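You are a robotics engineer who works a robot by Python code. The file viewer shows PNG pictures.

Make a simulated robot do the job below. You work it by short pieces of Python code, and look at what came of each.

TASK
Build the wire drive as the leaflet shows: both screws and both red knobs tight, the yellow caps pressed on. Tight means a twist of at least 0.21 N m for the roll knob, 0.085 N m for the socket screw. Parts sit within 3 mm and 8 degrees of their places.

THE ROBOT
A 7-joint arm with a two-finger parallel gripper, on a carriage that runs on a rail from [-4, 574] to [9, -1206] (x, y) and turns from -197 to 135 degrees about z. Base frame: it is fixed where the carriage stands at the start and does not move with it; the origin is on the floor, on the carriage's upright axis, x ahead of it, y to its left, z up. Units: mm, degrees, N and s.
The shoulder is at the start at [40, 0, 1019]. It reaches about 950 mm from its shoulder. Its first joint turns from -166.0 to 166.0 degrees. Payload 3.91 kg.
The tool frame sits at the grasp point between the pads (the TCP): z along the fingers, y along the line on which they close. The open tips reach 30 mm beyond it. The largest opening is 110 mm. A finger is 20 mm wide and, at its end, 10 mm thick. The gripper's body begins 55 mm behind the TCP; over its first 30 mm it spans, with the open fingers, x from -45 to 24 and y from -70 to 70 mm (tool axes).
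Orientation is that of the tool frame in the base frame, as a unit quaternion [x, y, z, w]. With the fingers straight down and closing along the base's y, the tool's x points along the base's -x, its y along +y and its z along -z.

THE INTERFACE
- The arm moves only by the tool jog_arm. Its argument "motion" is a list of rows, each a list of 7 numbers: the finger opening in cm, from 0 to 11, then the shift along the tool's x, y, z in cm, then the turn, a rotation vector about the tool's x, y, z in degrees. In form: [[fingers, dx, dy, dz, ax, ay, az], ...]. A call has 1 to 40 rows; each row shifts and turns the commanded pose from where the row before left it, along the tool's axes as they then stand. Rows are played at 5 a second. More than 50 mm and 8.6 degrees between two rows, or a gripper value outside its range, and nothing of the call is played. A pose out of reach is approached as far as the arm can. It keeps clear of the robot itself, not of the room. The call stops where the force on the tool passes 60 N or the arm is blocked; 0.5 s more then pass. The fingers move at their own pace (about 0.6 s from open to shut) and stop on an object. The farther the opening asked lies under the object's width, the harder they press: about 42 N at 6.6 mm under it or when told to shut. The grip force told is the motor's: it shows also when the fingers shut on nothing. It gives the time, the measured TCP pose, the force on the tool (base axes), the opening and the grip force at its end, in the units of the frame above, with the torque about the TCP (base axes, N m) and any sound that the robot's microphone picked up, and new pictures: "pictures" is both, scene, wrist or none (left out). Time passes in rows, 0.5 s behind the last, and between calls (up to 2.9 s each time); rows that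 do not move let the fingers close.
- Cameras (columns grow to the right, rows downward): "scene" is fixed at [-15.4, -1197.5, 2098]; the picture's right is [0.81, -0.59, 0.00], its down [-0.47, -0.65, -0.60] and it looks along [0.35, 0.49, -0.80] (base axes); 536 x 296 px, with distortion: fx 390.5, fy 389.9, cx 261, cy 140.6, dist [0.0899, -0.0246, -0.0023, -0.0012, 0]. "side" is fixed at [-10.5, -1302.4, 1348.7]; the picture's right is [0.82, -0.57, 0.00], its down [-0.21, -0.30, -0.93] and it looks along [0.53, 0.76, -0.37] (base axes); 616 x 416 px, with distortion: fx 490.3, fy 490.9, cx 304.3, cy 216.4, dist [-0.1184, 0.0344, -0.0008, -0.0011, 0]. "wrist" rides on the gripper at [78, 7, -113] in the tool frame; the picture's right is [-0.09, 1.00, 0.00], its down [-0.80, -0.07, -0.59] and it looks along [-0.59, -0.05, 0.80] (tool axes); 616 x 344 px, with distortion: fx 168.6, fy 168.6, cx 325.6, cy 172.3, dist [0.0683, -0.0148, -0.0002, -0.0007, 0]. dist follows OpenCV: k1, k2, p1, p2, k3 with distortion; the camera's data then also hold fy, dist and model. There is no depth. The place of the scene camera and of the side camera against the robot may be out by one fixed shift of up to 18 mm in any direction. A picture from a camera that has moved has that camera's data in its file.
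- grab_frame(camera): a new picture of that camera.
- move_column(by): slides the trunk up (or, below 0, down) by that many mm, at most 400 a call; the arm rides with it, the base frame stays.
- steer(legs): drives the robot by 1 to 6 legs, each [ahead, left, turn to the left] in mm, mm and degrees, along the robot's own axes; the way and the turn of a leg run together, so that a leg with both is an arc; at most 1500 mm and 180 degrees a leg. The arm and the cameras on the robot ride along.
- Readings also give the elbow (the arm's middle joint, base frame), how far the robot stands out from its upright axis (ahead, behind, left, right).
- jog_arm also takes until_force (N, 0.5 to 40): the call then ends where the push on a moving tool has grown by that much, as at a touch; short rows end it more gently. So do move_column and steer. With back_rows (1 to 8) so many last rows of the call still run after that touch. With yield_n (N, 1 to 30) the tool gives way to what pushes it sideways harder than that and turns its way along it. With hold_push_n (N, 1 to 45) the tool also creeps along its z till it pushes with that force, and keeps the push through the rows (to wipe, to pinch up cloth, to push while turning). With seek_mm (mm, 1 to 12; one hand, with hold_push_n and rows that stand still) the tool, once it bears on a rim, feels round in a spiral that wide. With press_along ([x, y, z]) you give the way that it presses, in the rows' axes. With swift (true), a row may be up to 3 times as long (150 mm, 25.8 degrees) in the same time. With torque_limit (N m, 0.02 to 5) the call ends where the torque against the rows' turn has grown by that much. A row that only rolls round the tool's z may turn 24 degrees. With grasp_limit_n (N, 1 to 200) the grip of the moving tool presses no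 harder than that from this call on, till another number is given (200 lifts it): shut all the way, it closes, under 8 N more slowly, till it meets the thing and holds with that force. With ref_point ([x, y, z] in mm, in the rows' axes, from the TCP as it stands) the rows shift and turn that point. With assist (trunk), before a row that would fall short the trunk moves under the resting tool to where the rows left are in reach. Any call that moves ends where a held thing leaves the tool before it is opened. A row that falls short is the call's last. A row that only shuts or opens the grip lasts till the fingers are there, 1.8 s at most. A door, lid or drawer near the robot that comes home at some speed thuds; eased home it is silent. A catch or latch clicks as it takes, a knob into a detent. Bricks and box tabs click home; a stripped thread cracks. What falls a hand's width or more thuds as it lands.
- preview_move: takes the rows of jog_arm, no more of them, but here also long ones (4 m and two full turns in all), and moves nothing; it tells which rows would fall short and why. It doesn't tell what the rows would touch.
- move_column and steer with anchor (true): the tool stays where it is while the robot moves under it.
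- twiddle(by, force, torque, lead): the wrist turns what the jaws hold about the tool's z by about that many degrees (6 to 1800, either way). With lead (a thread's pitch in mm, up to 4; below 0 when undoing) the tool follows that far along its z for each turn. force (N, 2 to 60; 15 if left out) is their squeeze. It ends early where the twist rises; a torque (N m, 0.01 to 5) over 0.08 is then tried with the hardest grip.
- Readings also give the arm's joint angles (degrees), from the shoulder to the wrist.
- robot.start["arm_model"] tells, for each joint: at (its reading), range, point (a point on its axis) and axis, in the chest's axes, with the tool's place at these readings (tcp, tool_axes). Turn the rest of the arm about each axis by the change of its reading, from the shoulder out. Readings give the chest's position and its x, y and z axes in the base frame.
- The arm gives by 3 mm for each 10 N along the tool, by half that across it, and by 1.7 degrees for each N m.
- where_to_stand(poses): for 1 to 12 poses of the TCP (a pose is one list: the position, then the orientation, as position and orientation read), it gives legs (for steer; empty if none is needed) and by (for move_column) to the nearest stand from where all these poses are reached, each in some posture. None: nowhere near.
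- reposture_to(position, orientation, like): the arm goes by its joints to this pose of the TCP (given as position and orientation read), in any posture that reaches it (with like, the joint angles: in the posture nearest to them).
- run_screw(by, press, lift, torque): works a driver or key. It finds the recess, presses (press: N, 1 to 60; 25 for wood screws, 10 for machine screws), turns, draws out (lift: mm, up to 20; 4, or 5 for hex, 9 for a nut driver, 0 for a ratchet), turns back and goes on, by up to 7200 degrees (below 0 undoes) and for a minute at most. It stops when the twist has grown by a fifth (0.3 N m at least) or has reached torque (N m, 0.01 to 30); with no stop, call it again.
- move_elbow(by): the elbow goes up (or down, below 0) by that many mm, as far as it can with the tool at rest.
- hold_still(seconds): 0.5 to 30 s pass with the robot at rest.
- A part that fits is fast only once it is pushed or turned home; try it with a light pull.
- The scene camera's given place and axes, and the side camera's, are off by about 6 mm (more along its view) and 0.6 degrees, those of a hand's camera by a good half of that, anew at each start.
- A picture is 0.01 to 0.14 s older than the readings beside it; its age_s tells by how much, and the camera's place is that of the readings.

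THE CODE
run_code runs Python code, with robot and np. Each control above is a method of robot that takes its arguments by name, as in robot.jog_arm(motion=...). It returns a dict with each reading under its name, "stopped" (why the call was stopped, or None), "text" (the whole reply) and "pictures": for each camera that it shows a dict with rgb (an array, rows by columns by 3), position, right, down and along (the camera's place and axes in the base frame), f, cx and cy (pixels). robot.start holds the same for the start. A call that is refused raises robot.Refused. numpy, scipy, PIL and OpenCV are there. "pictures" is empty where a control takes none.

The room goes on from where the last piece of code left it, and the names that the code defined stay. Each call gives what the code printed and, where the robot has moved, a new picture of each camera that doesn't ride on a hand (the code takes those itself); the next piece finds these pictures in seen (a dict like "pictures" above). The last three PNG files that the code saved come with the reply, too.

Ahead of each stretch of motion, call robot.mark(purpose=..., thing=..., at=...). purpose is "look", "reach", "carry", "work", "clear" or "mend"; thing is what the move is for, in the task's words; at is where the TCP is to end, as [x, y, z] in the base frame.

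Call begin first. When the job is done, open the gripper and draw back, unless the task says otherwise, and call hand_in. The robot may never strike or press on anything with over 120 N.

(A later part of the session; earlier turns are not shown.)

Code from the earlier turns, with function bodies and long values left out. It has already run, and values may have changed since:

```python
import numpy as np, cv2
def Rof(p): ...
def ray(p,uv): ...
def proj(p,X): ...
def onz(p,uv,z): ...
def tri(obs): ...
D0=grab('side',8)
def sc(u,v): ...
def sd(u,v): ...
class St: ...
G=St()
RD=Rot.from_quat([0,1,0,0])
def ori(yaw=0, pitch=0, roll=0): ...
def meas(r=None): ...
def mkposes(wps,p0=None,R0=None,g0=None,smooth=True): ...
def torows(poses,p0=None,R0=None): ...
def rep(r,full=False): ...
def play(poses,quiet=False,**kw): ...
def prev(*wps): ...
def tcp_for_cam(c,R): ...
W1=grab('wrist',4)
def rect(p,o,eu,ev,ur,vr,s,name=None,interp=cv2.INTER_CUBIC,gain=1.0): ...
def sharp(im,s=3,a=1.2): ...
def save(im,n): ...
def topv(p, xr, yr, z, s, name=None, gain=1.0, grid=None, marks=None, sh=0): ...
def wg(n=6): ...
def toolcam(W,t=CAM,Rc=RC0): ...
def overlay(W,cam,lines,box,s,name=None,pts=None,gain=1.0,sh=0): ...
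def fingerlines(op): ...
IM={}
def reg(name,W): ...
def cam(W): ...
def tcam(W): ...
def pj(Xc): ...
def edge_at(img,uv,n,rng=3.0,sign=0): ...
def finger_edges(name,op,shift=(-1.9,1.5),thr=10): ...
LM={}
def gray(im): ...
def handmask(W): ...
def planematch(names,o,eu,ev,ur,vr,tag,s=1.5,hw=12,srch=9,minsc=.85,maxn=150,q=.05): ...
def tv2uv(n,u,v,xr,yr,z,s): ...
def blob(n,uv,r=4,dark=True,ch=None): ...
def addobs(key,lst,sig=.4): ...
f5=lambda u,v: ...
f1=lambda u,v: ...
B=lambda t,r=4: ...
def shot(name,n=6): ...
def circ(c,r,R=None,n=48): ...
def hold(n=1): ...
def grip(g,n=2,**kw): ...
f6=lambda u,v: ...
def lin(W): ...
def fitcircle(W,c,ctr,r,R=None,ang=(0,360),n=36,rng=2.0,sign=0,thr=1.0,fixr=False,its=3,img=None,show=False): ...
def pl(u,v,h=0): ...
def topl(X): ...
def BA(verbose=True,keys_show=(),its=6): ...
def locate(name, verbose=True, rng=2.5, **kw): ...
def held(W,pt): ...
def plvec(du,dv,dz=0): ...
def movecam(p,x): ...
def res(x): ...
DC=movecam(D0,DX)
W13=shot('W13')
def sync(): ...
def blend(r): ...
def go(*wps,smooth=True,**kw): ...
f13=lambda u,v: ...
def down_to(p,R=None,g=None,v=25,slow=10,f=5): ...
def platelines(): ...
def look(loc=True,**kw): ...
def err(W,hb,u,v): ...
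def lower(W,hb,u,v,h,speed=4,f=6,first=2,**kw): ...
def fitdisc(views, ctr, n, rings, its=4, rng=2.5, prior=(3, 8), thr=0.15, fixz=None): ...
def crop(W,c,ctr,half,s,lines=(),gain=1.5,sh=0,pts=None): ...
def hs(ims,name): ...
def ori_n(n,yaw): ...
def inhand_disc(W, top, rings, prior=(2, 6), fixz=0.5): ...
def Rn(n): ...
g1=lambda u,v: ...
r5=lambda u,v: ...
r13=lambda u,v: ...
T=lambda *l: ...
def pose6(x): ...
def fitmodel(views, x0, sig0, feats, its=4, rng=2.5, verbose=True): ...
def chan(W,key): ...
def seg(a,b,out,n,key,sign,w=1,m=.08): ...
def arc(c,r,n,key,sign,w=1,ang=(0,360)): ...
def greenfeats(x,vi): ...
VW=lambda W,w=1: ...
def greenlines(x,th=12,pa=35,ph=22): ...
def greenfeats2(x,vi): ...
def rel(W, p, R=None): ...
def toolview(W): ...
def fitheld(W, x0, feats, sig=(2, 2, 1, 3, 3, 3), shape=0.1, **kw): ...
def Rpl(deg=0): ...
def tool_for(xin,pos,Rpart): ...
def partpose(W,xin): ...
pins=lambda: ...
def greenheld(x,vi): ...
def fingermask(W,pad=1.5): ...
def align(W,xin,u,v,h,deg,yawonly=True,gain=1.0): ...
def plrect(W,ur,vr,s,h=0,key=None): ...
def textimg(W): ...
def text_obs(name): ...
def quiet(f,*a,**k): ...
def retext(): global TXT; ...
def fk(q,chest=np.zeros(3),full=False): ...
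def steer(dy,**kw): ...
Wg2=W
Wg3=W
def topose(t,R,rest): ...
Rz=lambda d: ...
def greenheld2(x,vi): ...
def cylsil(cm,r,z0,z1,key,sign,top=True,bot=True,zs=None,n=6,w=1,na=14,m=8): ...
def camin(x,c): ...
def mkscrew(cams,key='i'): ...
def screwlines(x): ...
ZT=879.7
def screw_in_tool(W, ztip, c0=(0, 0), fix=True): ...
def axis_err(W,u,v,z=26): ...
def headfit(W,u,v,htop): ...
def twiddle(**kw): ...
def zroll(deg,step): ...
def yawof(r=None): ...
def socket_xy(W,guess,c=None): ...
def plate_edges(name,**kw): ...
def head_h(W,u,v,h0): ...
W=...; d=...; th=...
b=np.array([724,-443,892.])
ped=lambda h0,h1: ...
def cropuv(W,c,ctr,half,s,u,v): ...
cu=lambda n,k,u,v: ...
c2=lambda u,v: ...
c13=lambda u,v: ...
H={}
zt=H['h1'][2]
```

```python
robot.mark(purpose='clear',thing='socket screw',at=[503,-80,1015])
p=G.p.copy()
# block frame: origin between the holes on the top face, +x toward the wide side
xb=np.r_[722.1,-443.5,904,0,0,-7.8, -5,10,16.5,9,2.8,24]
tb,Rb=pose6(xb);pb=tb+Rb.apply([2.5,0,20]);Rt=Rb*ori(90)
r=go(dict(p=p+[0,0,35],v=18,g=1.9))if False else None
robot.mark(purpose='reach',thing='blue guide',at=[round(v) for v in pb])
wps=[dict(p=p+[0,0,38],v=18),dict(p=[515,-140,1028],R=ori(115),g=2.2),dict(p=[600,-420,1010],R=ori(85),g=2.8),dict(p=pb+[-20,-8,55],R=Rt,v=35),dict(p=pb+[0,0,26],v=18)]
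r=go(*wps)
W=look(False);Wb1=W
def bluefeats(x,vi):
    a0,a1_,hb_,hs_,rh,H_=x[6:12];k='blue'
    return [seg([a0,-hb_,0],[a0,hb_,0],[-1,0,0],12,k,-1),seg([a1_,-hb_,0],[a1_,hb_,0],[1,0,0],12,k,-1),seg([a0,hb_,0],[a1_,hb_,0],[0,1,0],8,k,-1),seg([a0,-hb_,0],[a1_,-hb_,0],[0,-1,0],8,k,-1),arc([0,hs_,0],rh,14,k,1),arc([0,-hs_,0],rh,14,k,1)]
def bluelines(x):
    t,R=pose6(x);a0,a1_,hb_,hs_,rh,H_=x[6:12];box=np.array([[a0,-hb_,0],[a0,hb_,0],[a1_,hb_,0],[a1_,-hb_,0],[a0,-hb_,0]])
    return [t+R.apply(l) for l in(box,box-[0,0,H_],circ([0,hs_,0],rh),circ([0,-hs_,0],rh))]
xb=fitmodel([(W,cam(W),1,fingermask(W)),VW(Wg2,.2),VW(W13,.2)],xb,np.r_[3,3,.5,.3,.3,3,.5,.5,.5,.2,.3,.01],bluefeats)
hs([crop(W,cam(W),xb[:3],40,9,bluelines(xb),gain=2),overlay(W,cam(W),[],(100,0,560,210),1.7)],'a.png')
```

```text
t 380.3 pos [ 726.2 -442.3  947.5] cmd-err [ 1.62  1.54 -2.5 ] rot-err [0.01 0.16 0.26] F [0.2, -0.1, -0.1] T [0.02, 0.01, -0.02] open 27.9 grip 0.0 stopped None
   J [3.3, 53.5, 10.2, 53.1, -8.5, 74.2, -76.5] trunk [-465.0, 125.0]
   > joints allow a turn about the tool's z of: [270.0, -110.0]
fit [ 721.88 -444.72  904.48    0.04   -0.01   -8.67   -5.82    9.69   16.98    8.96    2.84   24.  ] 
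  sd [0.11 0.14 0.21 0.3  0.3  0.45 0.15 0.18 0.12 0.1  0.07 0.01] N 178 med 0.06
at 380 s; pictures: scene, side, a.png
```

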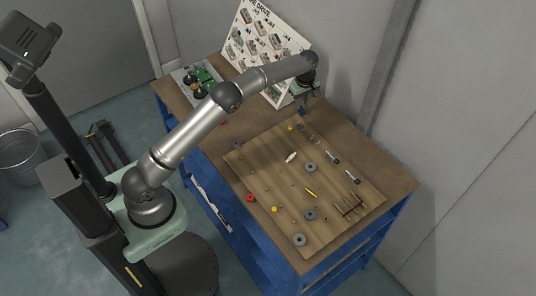

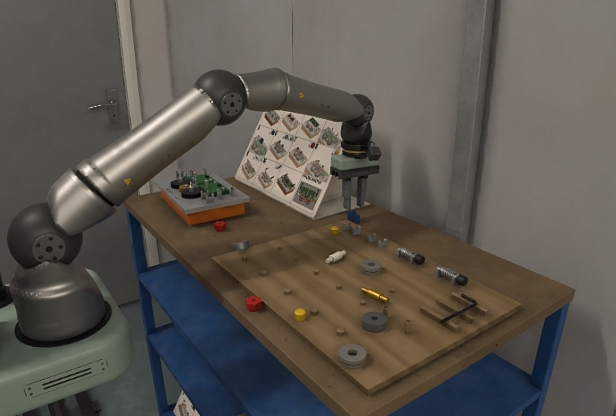

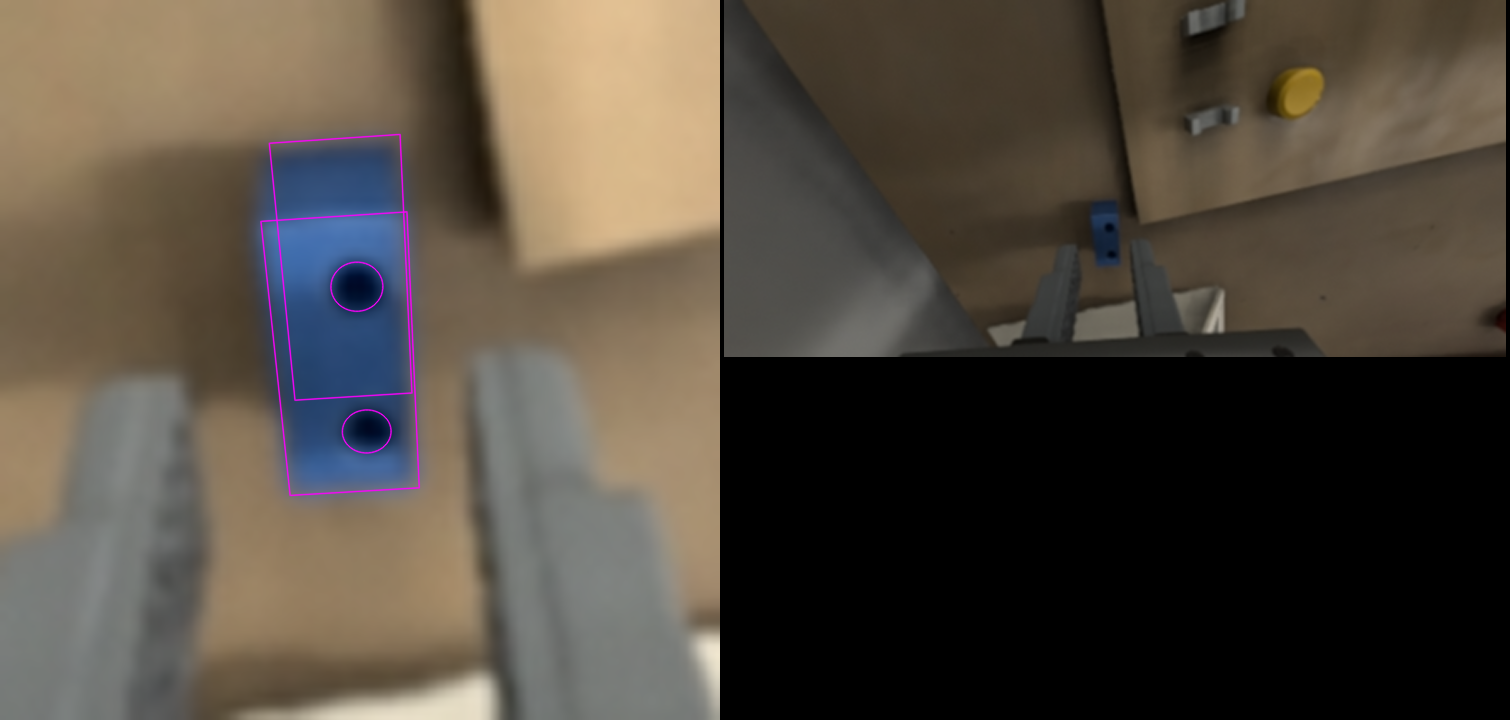

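```python
tb,Rb=pose6(xb);pb=tb+Rb.apply([2.0,0,20.3]);Rt=ori(xb[5]+90);p_,R_=rel(W,pb,Rt);p_=G.p+(p_-G.p)*[.8,.8,1]+[0,0,-.7]
r=play(mkposes([dict(p=p_+[0,0,10],R=R_,v=9,g=2.5),dict(p=p_,v=5)]),until_force=4)
if not r['stopped']: r=grip(0,3,grasp_limit_n=30)
W=look(False)
xin=topose(W['Rr'].inv().apply(tb-W['P']),ori(90).inv(),xb[6:]);xin[1]=2.0*np.sign(xin[1]);print(xin, W['P'])
def blueheld(x,vi):
    a0,a1_,hb_,hs_,rh,H_=x[6:12]
    return [arc([0,hs_,0],rh,14,'B',1),arc([0,-hs_,0],rh,14,'B',1),seg([a0,hb_,0],[a1_,hb_,0],[0,1,0],6,'blue',-1,.5),seg([a0,-hb_,0],[a1_,-hb_,0],[0,-1,0],6,'blue',-1,.5)]
xin=fitheld(W,xin,blueheld,sig=(2,2,.3,.3,.3,1),mask=fingermask(W,0));print(xin)
save(crop(W,tcam(W),[0,0,28],35,11,bluelines(xin),gain=2),'a.png')
```

```text
t 382.5 pos [ 724.4 -446.   924.1] cmd-err [ 0.46 -0.99 -0.64] rot-err [-0.06  0.18 -0.15] F [0.2, 0.5, -0.2] T [0.03, -0.02, 0.01] open 24.5 grip 0.0 stopped None
   J [3.6, 53.9, 9.9, 56.0, -8.4, 70.8, -75.2] trunk [-465.0, 125.0]
   > joints allow a turn about the tool's z of: [270.0, -110.0]
t 383.7 pos [ 724.4 -446.   924.2] cmd-err [ 0.46 -0.99 -0.54] rot-err [-0.06  0.18 -0.15] F [0.5, 0.1, -1.1] T [-0.01, -0.01, 0.02] open 15.2 grip 28.2 stopped None
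   J [3.6, 53.9, 9.9, 56.0, -8.4, 70.8, -75.1] trunk [-465.0, 125.0]
   > mean force: [-0.11, 0.08, -0.25]
   > joints allow a turn about the tool's z of: [270.0, -110.0]
[  -1.18    2.     20.55  127.28 -127.28   -0.     -5.82    9.69   16.98    8.96    2.84   24.  ] [ 724.17 -446.28  925.03]
fit [-0.21 -0.09  0.08  0.16 -0.    0.8  -5.82  9.69 17.05  9.02  2.82 24.  ] 
  sd [0.12 0.22 0.33 0.43 0.3  0.72 0.1  0.1  0.16 0.1  0.06 0.1 ] N 39 med 0.10
[  -1.09    2.21   20.47 -126.3   128.09   -0.17   -5.82    9.69   17.05    9.02    2.82   24.  ]
at 384 s; pictures: scene, side, a.png
```

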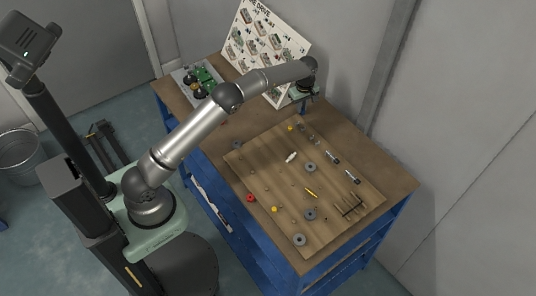

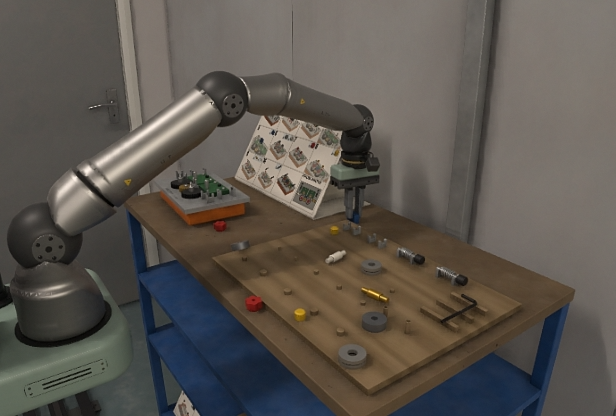

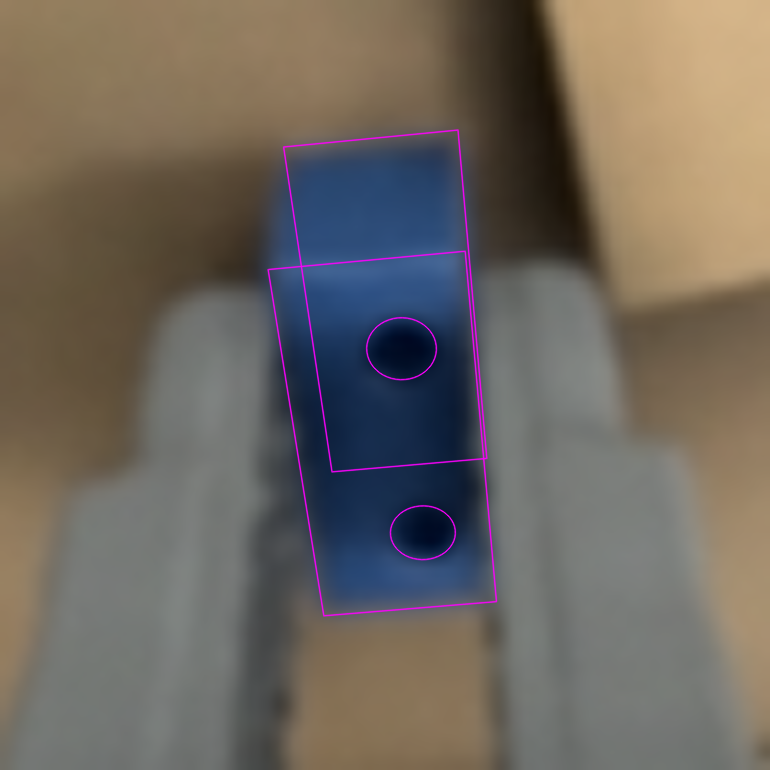

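```python
xin=topose(xin[:3],ori(90).inv(),xin[6:]);BU=-10.7
pt,Rt=tool_for(xin,pl(BU,0,12.4+23),Rpl(180))
robot.mark(purpose='carry',thing='blue guide',at=[round(v) for v in pt])
p=G.p.copy()
wps=[dict(p=p+[-2,-2,35],v=15),dict(p=[640,-450,1005],R=ori(68)),dict(p=[530,-340,1028],R=ori(0),w=8),dict(p=[460,-170,1030],R=ori(-75),w=8),dict(p=pt+[0,0,34],R=Rt,v=22,w=6)]
r=go(*wps)
W=look();p,R,pos=align(W,xin,BU,0,56,180)
hs([crop(W,tcam(W),[0,0,35],40,9,bluelines(xin),gain=1.6),crop(W,cam(W),pl(BU,0,40),40,9,[circ(pl(BU,v,h),2.5) for v in(-9,9) for h in(12.4,29.5)],gain=1.6)],'a.png')
```

```text
t 390.3 pos [ 449.7 -119.6 1019.6] cmd-err [2.15 0.53 0.05] rot-err [0.17 0.16 0.03] F [0.6, -0.9, -0.6] T [0.04, 0.02, -0.01] open 15.2 grip 28.0 stopped None
   J [-48.0, 25.0, -11.2, 91.3, 5.3, 64.1, 129.6] trunk [-465.0, 125.0]
   > joints allow a turn about the tool's z of: [80.0, -350.0]
W62 {(0, 1): 31, (0, -1): 24}
   text marks 4
W62 fix [ 0.39  0.13  0.21  0.03 -0.01  0.08] med 0.05 true [ 450.63 -119.26 1020.56] true-cmd [2.36 0.7  0.99] [ 0.05 -0.02  0.16]
  part at [-7.69  1.1  70.41] off [3.01 1.1 ] rot [0.1  0.04 0.17]
at 390 s; pictures: scene, side, a.png
```

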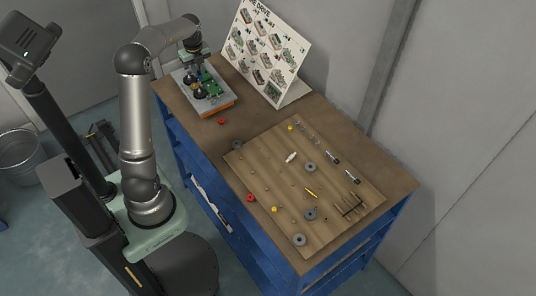

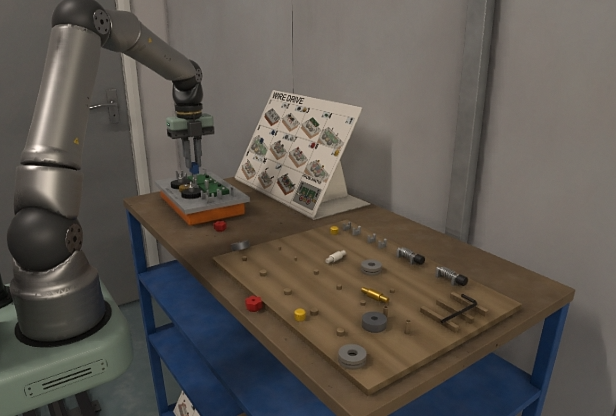

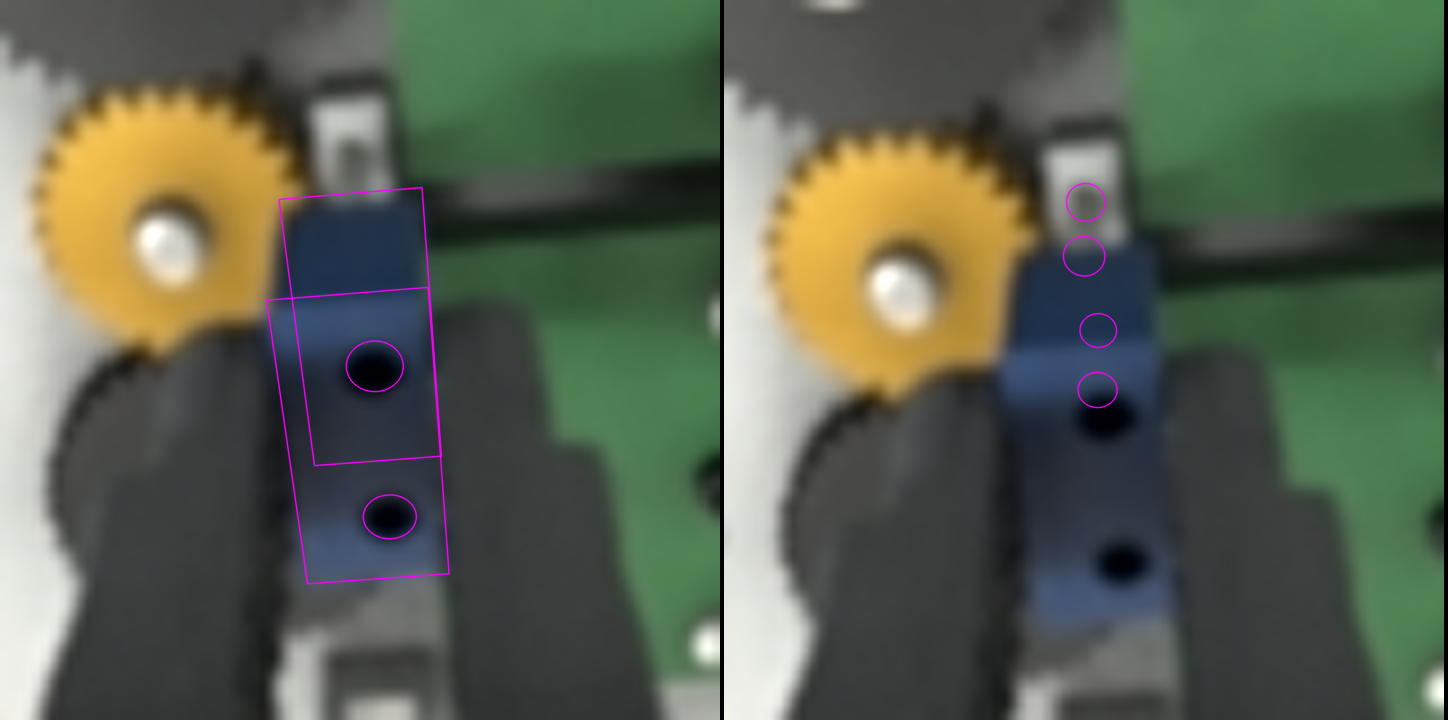

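```python
def fine(W,xin,u,v,deg,hmin,tol=.7,g=.65):
    p,R,pos=align(W,xin,u,v,0,deg)
    if np.linalg.norm(pos[:2]-[u,v])>tol:
        p,R,pos=quiet(align,W,xin,u,v,max(min(hmin,pos[2]),pos[2]-2),deg,gain=g)
        r=play([(p,R,G.g)],until_force=4);W=look();p,R,pos=align(W,xin,u,v,0,deg)
    return W,pos
def insert(W,xin,u,v,deg,hend,f=5,slow=6,g=.6,v1=1.5,v2=3):
    p,R,pos=quiet(align,W,xin,u,v,0,deg,gain=g);p[2]+=pos[2]
    return play(mkposes([dict(p=p+[0,0,-slow],R=R,v=v1),dict(p=p+[0,0,hend-pos[2]],v=v2)],smooth=False),until_force=f)
p,R,pos=align(W,xin,BU,0,56.5,180,gain=.8)
r=play(mkposes([dict(p=p+[0,0,6],R=R,v=8),dict(p=p,v=6)],smooth=False),until_force=4)
W=look();W,pos=fine(W,xin,BU,0,180,54)
if np.linalg.norm(pos[:2]-[BU,0])<1.1:
    r=insert(W,xin,BU,0,180,32.5,slow=7)
    W=look();align(W,xin,BU,0,0,180)
hs([crop(W,tcam(W),[0,0,35],40,9,bluelines(xin),gain=1.6),crop(W,cam(W),pl(BU,0,30),40,9,gain=1.6)],'a.png')
```

```text
part at [-7.69  1.1  70.41] off [3.01 1.1 ] rot [0.1  0.04 0.17]
t 391.3 pos [ 446.2 -121.5 1006.8] cmd-err [ 0.39 -0.82  1.14] rot-err [ 0.11 -0.06 -0.22] F [0.2, -0.1, -0.5] T [0.01, 0.05, 0.0] open 15.2 grip 28.8 stopped None
   J [-48.2, 25.1, -11.2, 93.5, 5.5, 61.8, 130.0] trunk [-465.0, 125.0]
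   > joints allow a turn about the tool's z of: [80.0, -350.0]
W63 {(0, 1): 29, (0, -1): 23}
   text marks 4
W63 fix [ 0.25 -0.52 -0.2  -0.01  0.03  0.1 ] med 0.05 true [ 446.44 -121.84 1006.61] true-cmd [ 0.63 -1.16  0.95] [ 0.04 -0.05 -0.15]
  part at [-11.71  -1.75  56.46] off [-1.01 -1.75] rot [ 0.1   0.01 -0.31]
t 392.0 pos [ 447.3 -120.6 1004.6] cmd-err [ 0.77 -1.    0.94] rot-err [ 0.11 -0.06 -0.12] F [0.2, -0.2, 0.2] T [-0.01, -0.03, 0.03] open 15.2 grip 27.8 stopped None
   J [-48.1, 25.5, -11.0, 93.2, 5.5, 61.7, 129.5] trunk [-465.0, 125.0]
   > joints allow a turn about the tool's z of: [80.0, -350.0]
W64 {(0, 1): 28, (0, -1): 23}
   text marks 4
W64 fix [-0.23  0.33 -0.16  0.02  0.06  0.1 ] med 0.05 true [ 447.43 -120.   1004.7 ] true-cmd [ 0.9  -0.41  1.04] [ 0.07 -0.03  0.06]
  part at [-10.83   0.17  54.55] off [-0.13  0.17] rot [0.12 0.03 0.21]
t 394.9 pos [ 445.7 -119.9  987.2] cmd-err [-0.9  -0.2   5.59] rot-err [ 0.11 -0.06 -0.32] F [0.0, 0.7, 0.5] T [-0.03, 0.03, 0.0] open 15.2 grip 27.5 stopped stopped in row 11: the force on the tool changed by as much as was asked; the commanded pose now lies on the row's line, as far along as the tool got
   J [-48.1, 26.6, -11.0, 94.5, 5.8, 59.4, 129.9] trunk [-465.0, 125.0]
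   > joints allow a turn about the tool's z of: [80.0, -350.0]
   > stopped in row 11: the force on the tool changed by as much as was asked; the commanded pose now lies on the row's line, as far along as the tool got
W65 {(0, 1): 26, (0, -1): 22}
   text marks 4
W65 fix [ 0.75  0.59 -0.15  0.06  0.    0.06] med 0.06 true [ 447.36 -119.    987.26] true-cmd [1.66 0.9  0.06] [-0.03 -0.    0.07]
  part at [-10.96   1.15  37.11] off [-0.26  1.15] rot [ 0.13  0.   -0.3 ]
at 395 s; pictures: scene, side, a.png
```

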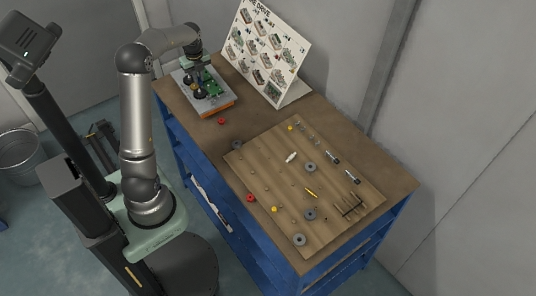

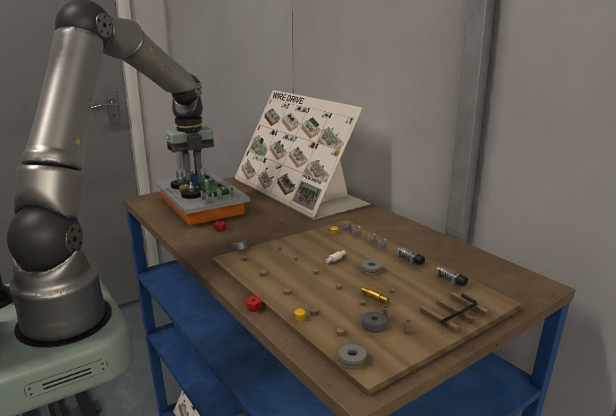

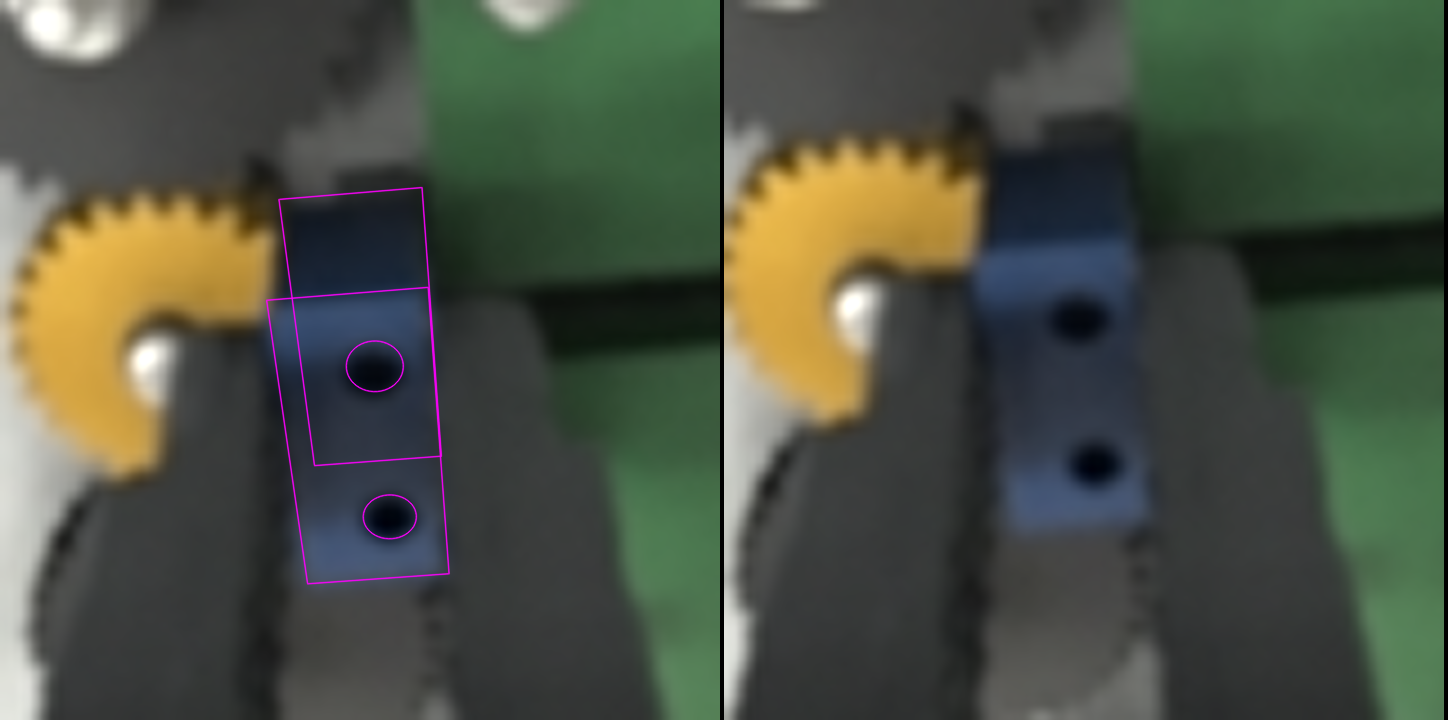

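```python
p=G.p+plvec(0,-.5)
r=play(mkposes([dict(p=p+[0,0,-4],v=1.4)],smooth=False),until_force=9)
W=look();align(W,xin,BU,0,0,180)
# the tilted pressure roll, from earlier pictures
Wp=[IM['W13'],IM['W33'],IM['W19'],W1]
c0=LM['prs2']
c,n,rr=fitdisc([(w,cam(w),1) for w in Wp[:2]+Wp[3:]],c0,[0,.45,.89],[(5.3,0,(0,360),1),(20,0,(0,360),0)],rng=3)
L=[circ(c,rr[0],Rn(n)),circ(c,rr[1],Rn(n)),circ(c-14*n,rr[1],Rn(n))]
hs([crop(w,cam(w),c,38,5,L,1.6) for w in Wp],'a.png')
```

```text
t 396.3 pos [ 445.4 -120.   987.2] cmd-err [-0.27  0.4   4.  ] rot-err [0. 0. 0.] F [0.3, -0.2, 0.0] T [0.0, 0.03, 0.01] open 15.2 grip 27.9 stopped stopped in row 3: the force on the tool changed by as much as was asked; the commanded pose now lies on the row's line, as far along as the tool got
   J [-48.2, 26.6, -11.0, 94.5, 5.8, 59.4, 129.9] trunk [-465.0, 125.0]
   > joints allow a turn about the tool's z of: [80.0, -350.0]
   > stopped in row 3: the force on the tool changed by as much as was asked; the commanded pose now lies on the row's line, as far along as the tool got
W66 {(0, 1): 26, (0, -1): 22}
   text marks 4
W66 fix [ 0.77  0.52 -0.21  0.06  0.01  0.06] med 0.07 true [ 447.11 -119.13  987.2 ] true-cmd [1.71 0.87 0.  ] [-0.03  0.01  0.08]
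  part at [-11.2    1.01  37.05] off [-0.5   1.01] rot [ 0.13  0.01 -0.3 ]
disc [ 417.91 -431.73  901.18] n [-0.011, 0.398, 0.917] tilt 23.5 toward 92 r [ 5.4  19.62] sd [0.03 0.03 0.05 0.24 0.22] N 374 med 0.10
at 396 s; pictures: scene, side, a.png
```

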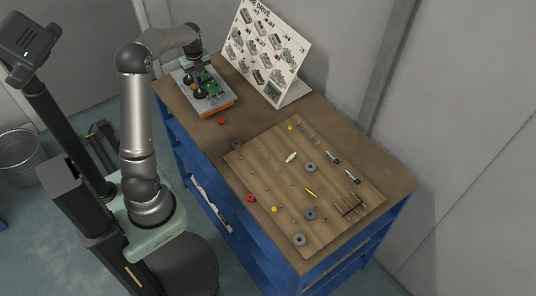

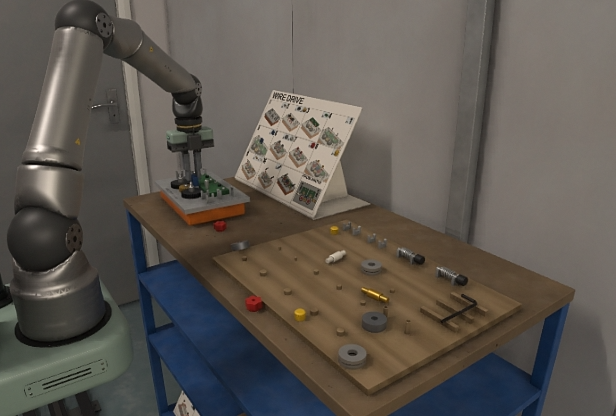

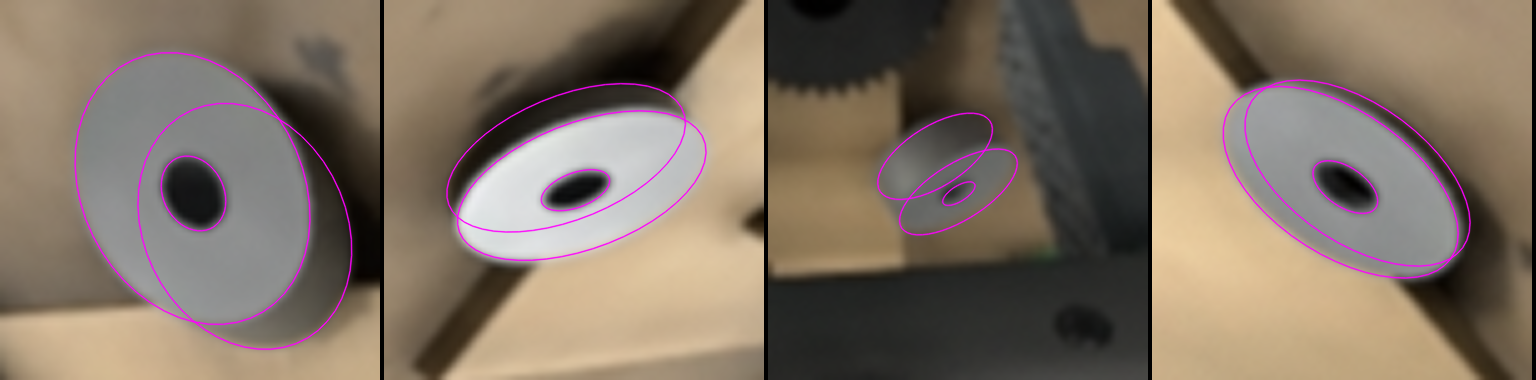

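```python
cg,ng=c,n;Rg=ori_n(ng,-90);pg=cg+ng*19
robot.mark(purpose='clear',thing='blue guide',at=[447,-120,1020])
r=grip(2.3,1);p=G.p.copy()
robot.mark(purpose='reach',thing='pressure roll',at=[round(v) for v in pg])
wps=[dict(p=p+[0,0,28],v=15),dict(p=[440,-200,1030],R=ori(-92,5),g=4),dict(p=pg+ng*85,R=Rg,g=5.4),dict(p=pg+ng*27,v=22)]
prev(*wps,dict(p=pg))
r=go(*wps)
W=look(False)
c,n,rr=fitdisc([(W,cam(W),1)]+[(w,cam(w),.3) for w in (W13,IM['W33'])],cg,ng,[(5.4,0,(0,360),1),(19.6,0,(0,360),0)])
ct=W['Rr'].inv().apply(c-W['P']);print('in tool',ct,W['Rr'].inv().apply(n))
L=[circ(c,5.4,Rn(n)),circ(c,19.6,Rn(n)),circ(c-14*n,19.6,Rn(n))]
overlay(W,cam(W),L,(190,20,470,210),5,'a.png',gain=1.5);
```

```text
t 396.9 pos [ 445.4 -120.   987.1] cmd-err [ 0.   0.  -0.1] rot-err [0. 0. 0.] F [0.0, 0.0, 0.1] T [0.0, 0.03, 0.0] open 22.9 grip 0.2 stopped None
   J [-48.2, 26.6, -11.0, 94.5, 5.8, 59.4, 129.9] trunk [-465.0, 125.0]
   > mean force: [0.09, -0.44, 0.11]
   > joints allow a turn about the tool's z of: [80.0, -350.0]
13 every row is in reach
t 400.0 pos [ 419.7 -414.2  942.5] cmd-err [ 2.31 -0.8  -0.87] rot-err [-0.01 -0.29  0.14] F [0.4, 0.0, 0.6] T [0.01, 0.02, 0.0] open 54.2 grip 0.1 stopped None
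   J [-39.3, 15.6, -22.8, 124.7, -22.1, 49.6, 123.3] trunk [-465.0, 125.0]
   > joints allow a turn about the tool's z of: [130.0, -310.0]
disc [ 417.59 -431.91  901.02] n [0.001, 0.394, 0.919] tilt 23.2 toward 90 r [ 5.38 19.6 ] sd [0.05 0.08 0.08 0.49 0.44] N 371 med 0.09
in tool [-0.17 -3.32 45.33] [-0.01  0.02 -1.  ]
at 400 s; pictures: scene, side, a.png
```

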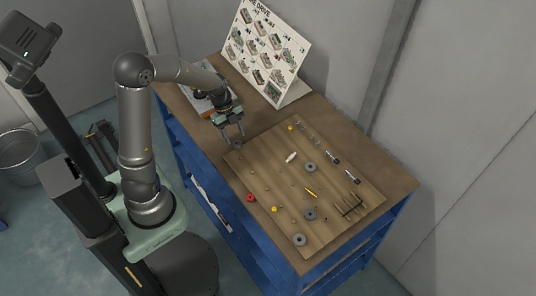

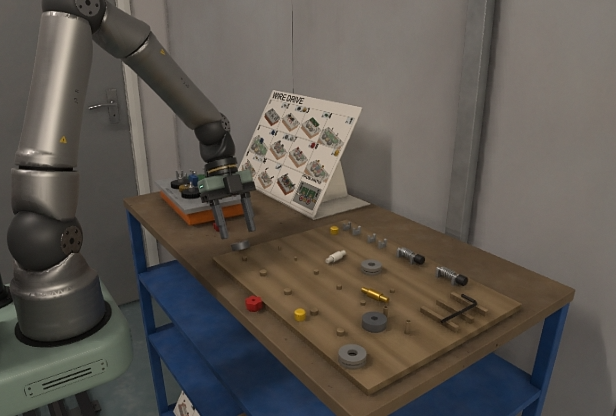

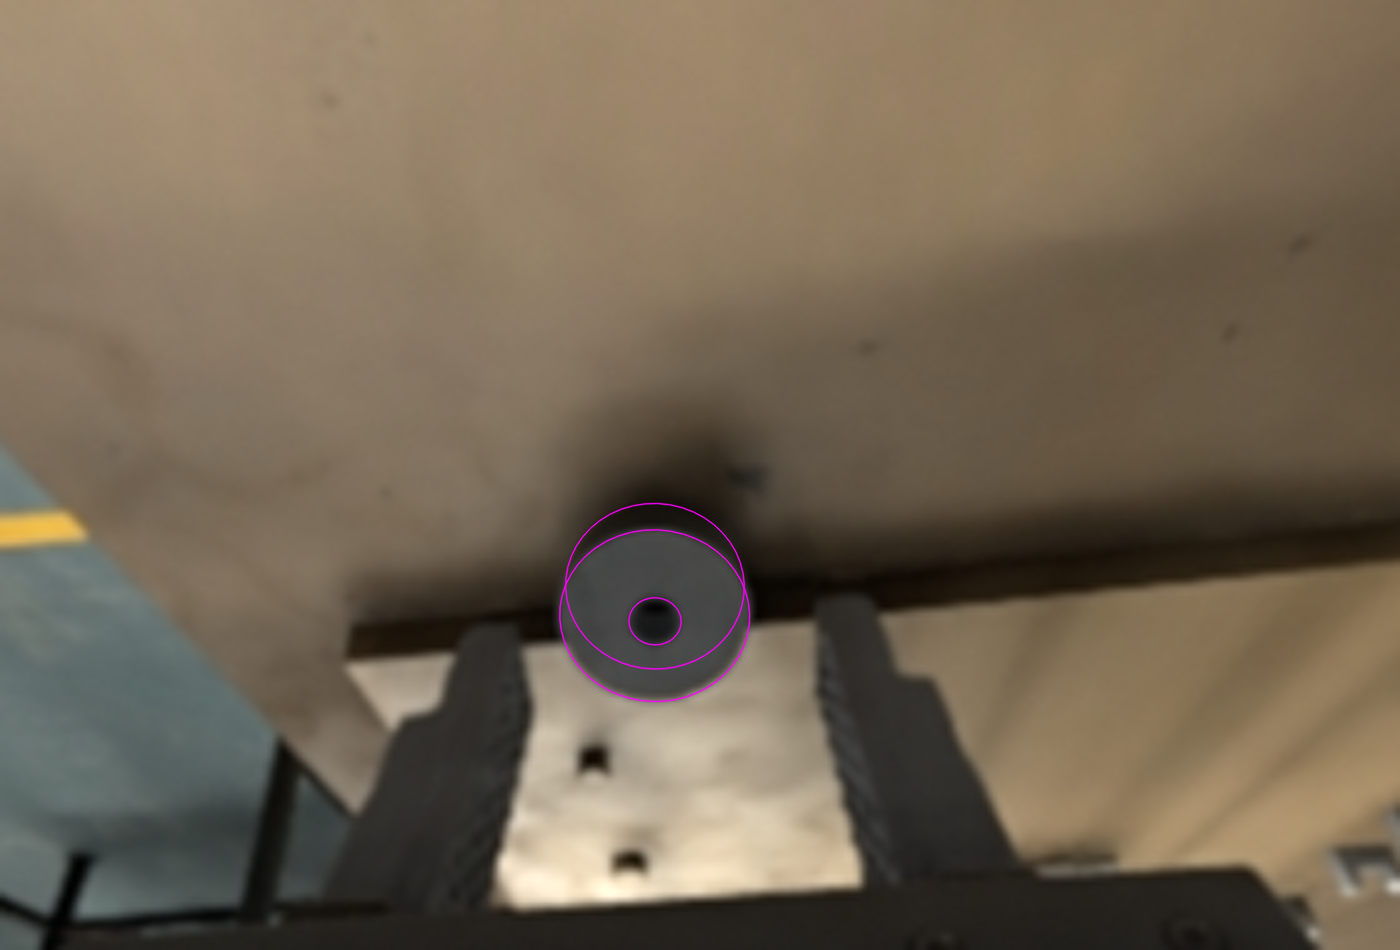

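```python
Rt=ori_n(n,-90);p_,R_=rel(W,c+n*19,Rt);dl=W['Rr'].inv().apply(p_-G.p)*[.8,.8,1]
r=down_to(G.p+W['Rr'].apply(dl),R_,v=10,slow=9,g=5.1)
if not r['stopped']: r=grip(0,3,grasp_limit_n=25)
W=look(False);zt_=W['Rr'].inv().apply(c-W['P'])[2];print('z top',zt_)
PR=[(5.4,0,(0,360),1),(19.6,0,(130,230),0),(19.6,0,(-50,50),0)]
ct,nt=inhand_disc(W,[0,0,zt_],PR,prior=(2,1),fixz=.3)
im0=crop(W,tcam(W),ct,40,6,[circ(ct,5.4),circ(ct,19.6),circ(ct+[0,0,14],19.6)])
post=lambda u,v:[circ(pl(u,v,h),5) for h in(12.3,35.3)]
hs([im0]+[crop(IM[n_],cam(IM[n_]),pl(6,v,25),26,8,post(6,v),gain=1.2) for n_,v in(('W41',-45),('W47',-45))],'a.png')
hs([crop(IM[n_],cam(IM[n_]),pl(6,v,25),26,7,post(6,v),gain=1.2) for n_,v in(('W56',45),('W65',45),('W35',45),('W45',-45))],'b.png')
```

```text
t 401.8 pos [ 417.6 -424.6  917.7] cmd-err [ 1.02 -0.1  -1.13] rot-err [-0.15 -0.1   0.34] F [0.1, 0.5, 0.0] T [0.0, 0.02, -0.02] open 51.2 grip 0.0 stopped None
   J [-37.8, 18.3, -23.0, 126.3, -21.7, 45.5, 122.4] trunk [-465.0, 125.0]
   > joints allow a turn about the tool's z of: [130.0, -310.0]
t 403.2 pos [ 417.6 -424.6  917.9] cmd-err [ 1.02 -0.1  -0.93] rot-err [0.27 0.25 0.02] F [-1.0, 0.3, 0.5] T [-0.01, 0.02, -0.01] open 38.6 grip 22.9 stopped None
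   J [-37.5, 18.4, -22.8, 126.0, -21.0, 45.9, 122.0] trunk [-465.0, 125.0]
   > mean force: [0.05, 0.02, -0.02]
   > joints allow a turn about the tool's z of: [130.0, -310.0]
z top 18.577434370771318
disc [ -0.52  -0.01 -18.57] n [0.0, 0.008, 1.0] tilt 0.4 toward 88 r [ 5.39 19.65 19.48] sd [0.2  0.06 0.3  0.72 0.51] N 86 med 0.10
  in tool: top [-0.52  0.01 18.57] axis [-0.0, 0.008, 1.0]
at 403 s; pictures: scene, side, a.png, b.png
```

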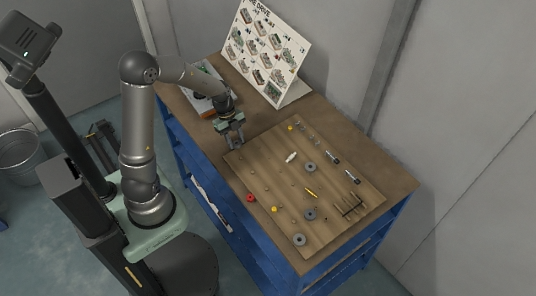

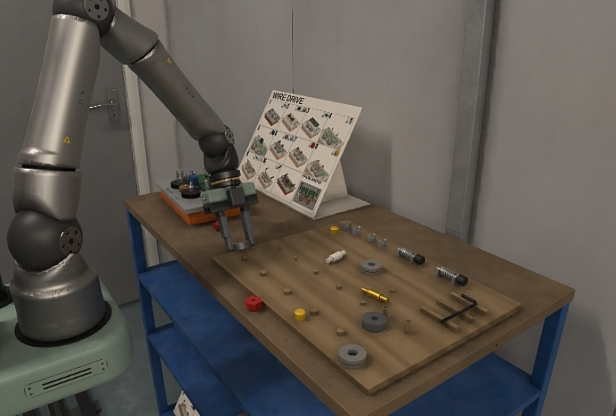

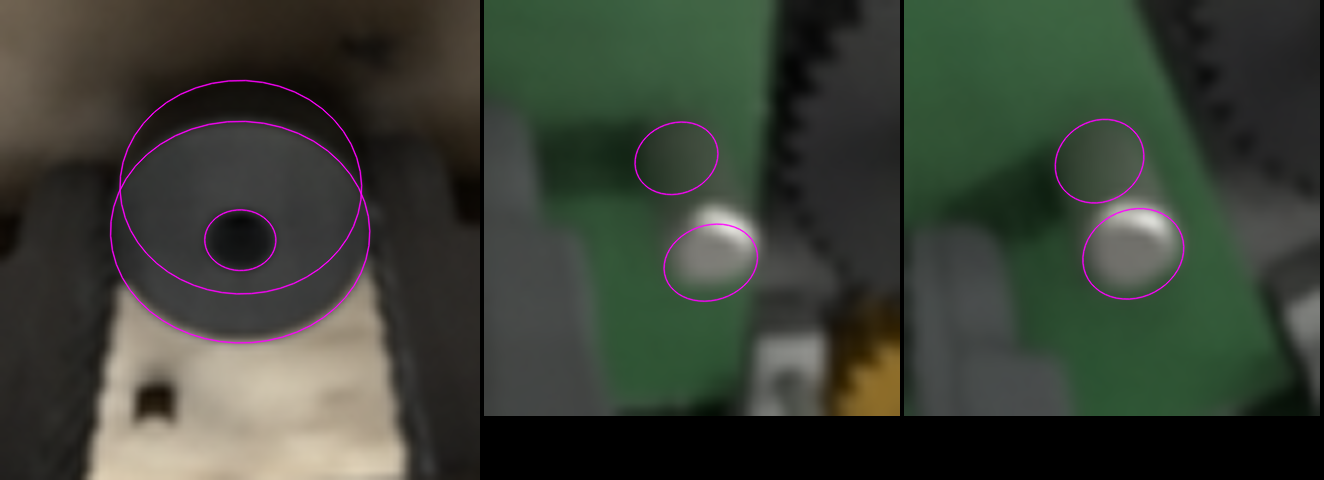

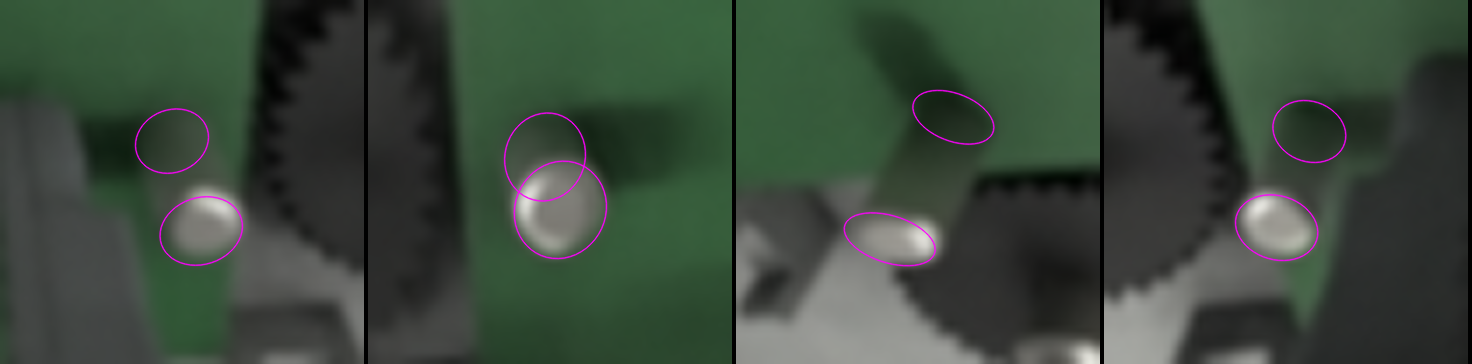

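```python
def place_disc(hb,u,v,hhov,hend,W=None,tol=.7,f=5):
    W=W or look();d,h0=err(W,hb,u,v);p=G.p+plvec(*(.8*d))+[0,0,hhov+1.5-h0]
    r=play(mkposes([dict(p=p+[0,0,min(8,(h0-hhov)/2)],v=9),dict(p=p,v=5)],smooth=False),until_force=4)
    W=look();d,h0=err(W,hb,u,v)
    if r['stopped']: return W,r
    if np.linalg.norm(d)>tol:
        r=play([(G.p+plvec(*(.65*d))+[0,0,-min(1.5,max(0,h0-hhov+1))],G.R,G.g)],until_force=4);W=look();d,h0=err(W,hb,u,v)
    if np.linalg.norm(d)>1.3: return W,r
    p=G.p+plvec(*(.6*d))
    r=play(mkposes([dict(p=p+[0,0,-7],v=1.8),dict(p=p+[0,0,hend-h0],v=3.2)],smooth=False),until_force=f)
    W=look();err(W,hb,u,v);return W,r
hb=np.array([-0.5,0,32.6]);tg=pl(6,-45.2)
robot.mark(purpose='carry',thing='pressure roll',at=[round(tg[0]),round(tg[1]),975])
p=G.p.copy()
r=go(dict(p=p+[0,6,32],v=16),dict(p=[440,-320,1020],R=ori(-68,8)),dict(p=[458,-205,1028],R=ori(-50)),dict(p=tg+[0,0,32.6+54],R=ori(-48),v=22))
W=look();ct,nt=inhand_disc(W,[-.5,0,18.6],PR[:1]+[(19.6,0,(130,230),0)],prior=(1,1),fixz=.3)
W,r=place_disc(hb,6,-45.2,38,10.5,W)
hs([crop(W,tcam(W),ct,70,6,[circ(ct,5.4),circ(ct,19.6)],gain=1.4)],'a.png')
```

```text
t 406.3 pos [ 465.  -168.1 1014.5] cmd-err [ 1.35 -0.63 -1.78] rot-err [-0.1   0.05 -0.01] F [1.3, 0.3, -0.7] T [0.02, -0.02, 0.03] open 38.6 grip 22.4 stopped None
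   J [-38.9, 22.6, -5.5, 95.5, 2.4, 62.1, 81.3] trunk [-465.0, 125.0]
   > joints allow a turn about the tool's z of: [100.0, -300.0]
W69 {(0, 1): 24, (0, -1): 22, (1, 1): 4, (1, -1): 9}
   text marks 3
W69 fix [ 0.18 -0.05  0.29 -0.02 -0.02  0.02] med 0.02 true [ 464.58 -167.26 1015.61] true-cmd [ 0.48  0.42 -0.08] [-0.05  0.05  0.05]
disc [ -0.63   0.04 -18.59] n [-0.006, 0.004, 1.0] tilt 0.4 toward 143 r [ 5.31 19.6 ] sd [0.2  0.07 0.29 0.84 0.61] N 61 med 0.09
  in tool: top [-0.63 -0.04 18.59] axis [0.006, 0.004, 1.0]
  held pt in plate frame [  7.24 -45.34  53.33] off [ 1.24 -0.14]
t 407.4 pos [ 462.4 -168.1 1002. ] cmd-err [-0.72 -0.59  0.15] rot-err [-0.13  0.18 -0.  ] F [0.8, 0.2, -0.2] T [0.0, -0.02, -0.02] open 38.6 grip 22.2 stopped None
   J [-38.9, 23.3, -5.5, 96.7, 2.5, 60.2, 81.4] trunk [-465.0, 125.0]
   > joints allow a turn about the tool's z of: [140.0, -300.0]
W70 {(0, 1): 23, (0, -1): 22, (1, 1): 3, (1, -1): 9}
   text marks 3
W70 fix [ 0.38  0.89 -0.26 -0.01 -0.03 -0.01] med 0.04 true [ 463.53 -166.55 1001.94] true-cmd [0.41 0.96 0.09] [-0.09  0.11  0.03]
  held pt in plate frame [  6.12 -44.72  39.66] off [0.12 0.48]
t 410.4 pos [ 463.  -166.9  974.9] cmd-err [-0.03  0.89  2.21] rot-err [-0.13  0.18 -0.  ] F [-1.0, 0.2, 0.9] T [-0.03, 0.04, -0.03] open 38.6 grip 22.6 stopped stopped in row 11: the force on the tool changed by as much as was asked; the commanded pose now lies on the row's line, as far along as the tool got
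   J [-38.8, 25.1, -5.3, 98.6, 2.7, 56.6, 81.3] trunk [-465.0, 125.0]
   > joints allow a turn about the tool's z of: [140.0, -300.0]
   > stopped in row 11: the force on the tool changed by as much as was asked; the commanded pose now lies on the row's line, as far along as the tool got
W71 {(0, 1): 23, (0, -1): 22, (1, 1): 3, (1, -1): 9}
   text marks 3
W71 fix [ 0.31  0.24 -0.34 -0.03 -0.03 -0.03] med 0.04 true [ 463.79 -166.47  975.16] true-cmd [0.79 0.43 0.26] [ 0.05 -0.07  0.03]
  held pt in plate frame [  6.36 -44.61  12.89] off [0.36 0.59]
at 410 s; pictures: scene, side, a.png
```

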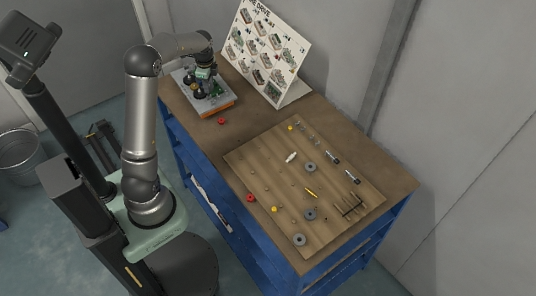

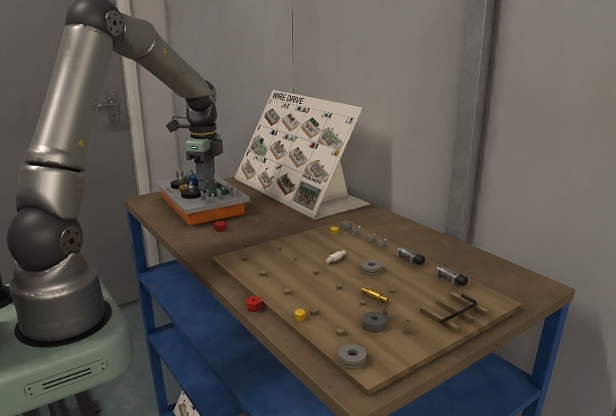

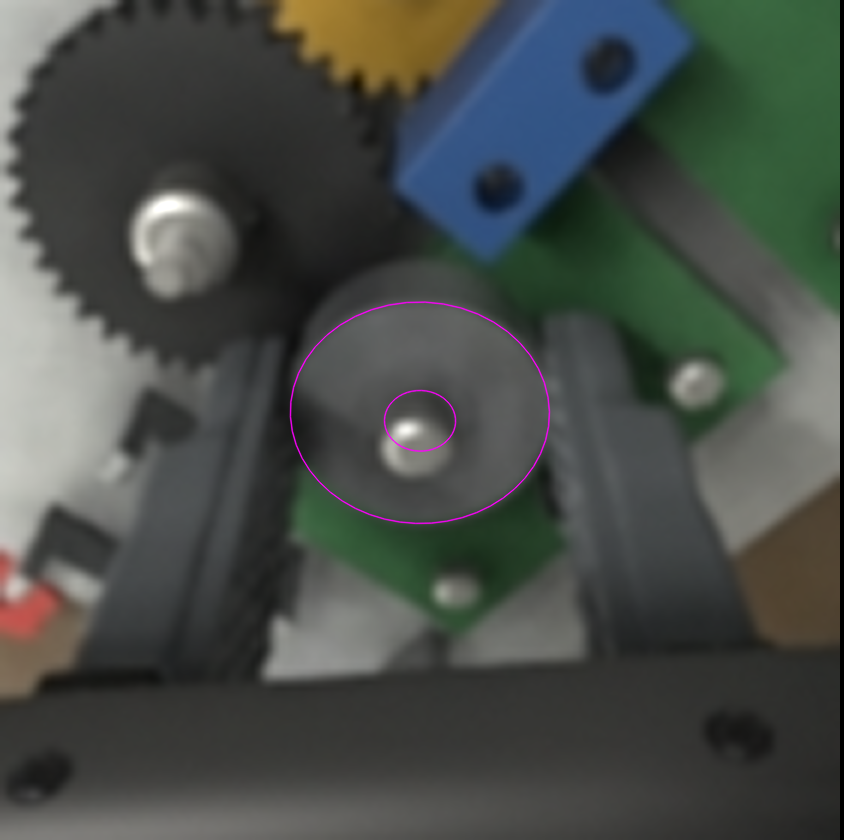

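```python
def leave(g,z=1018,thing='',v=18):
    p=G.p.copy();robot.mark(purpose='clear',thing=thing,at=[round(p[0]),round(p[1]),z]);grip(g,1);return dict(p=[p[0],p[1],z-8],v=v)
w0=leave(4.6,thing='pressure roll')
c=np.array([453,-823.5,905.8]);pg=c+[0,0,19]
robot.mark(purpose='reach',thing='pressure roll',at=[round(v) for v in pg])
r=go(w0,dict(p=[463,-230,1028],R=ori(-40)),dict(p=[455,-760,1010],R=ori(0),g=5.4),dict(p=pg+[0,0,36],v=25))
W=look(False);Wp2=W
c,n,rr=fitdisc([(W,cam(W),1)],c,[0,0,1],[(5.4,0,(0,360),1),(19.6,0,(-100,100),0)],rng=4,prior=(4,.3),fixz=.3)
L=[circ(c,5.4),circ(c,19.6),circ(c-[0,0,14],19.6)]
overlay(W,cam(W),L,(60,0,600,210),2.8,'a.png',gain=1.3);
```

```text
t 410.9 pos [ 463.  -166.9  974.9] cmd-err [0. 0. 0.] rot-err [0. 0. 0.] F [0.3, 0.2, 1.0] T [0.0, 0.03, -0.01] open 45.2 grip 0.0 stopped None
   J [-38.8, 25.1, -5.3, 98.6, 2.7, 56.6, 81.3] trunk [-465.0, 125.0]
   > mean force: [-0.15, 0.32, 0.11]
   > joints allow a turn about the tool's z of: [140.0, -300.0]
t 415.9 pos [ 454.4 -822.7  957.4] cmd-err [ 1.4  0.8 -3.4] rot-err [0.34 0.11 0.34] F [0.4, 1.0, 0.2] T [-0.01, 0.0, 0.0] open 54.5 grip 0.1 stopped None
   J [28.1, 31.4, -18.9, 93.1, 11.8, 57.8, -50.4] trunk [-465.0, 125.0]
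   > joints allow a turn about the tool's z of: [260.0, -170.0]
disc [ 452.75 -821.39  905.8 ] n [-0.0, -0.001, 1.0] tilt 0.1 toward -100 r [ 5.41 19.52] sd [0.16 0.06 0.3  0.28 0.29] N 84 med 0.09
at 416 s; pictures: scene, side, a.png
```

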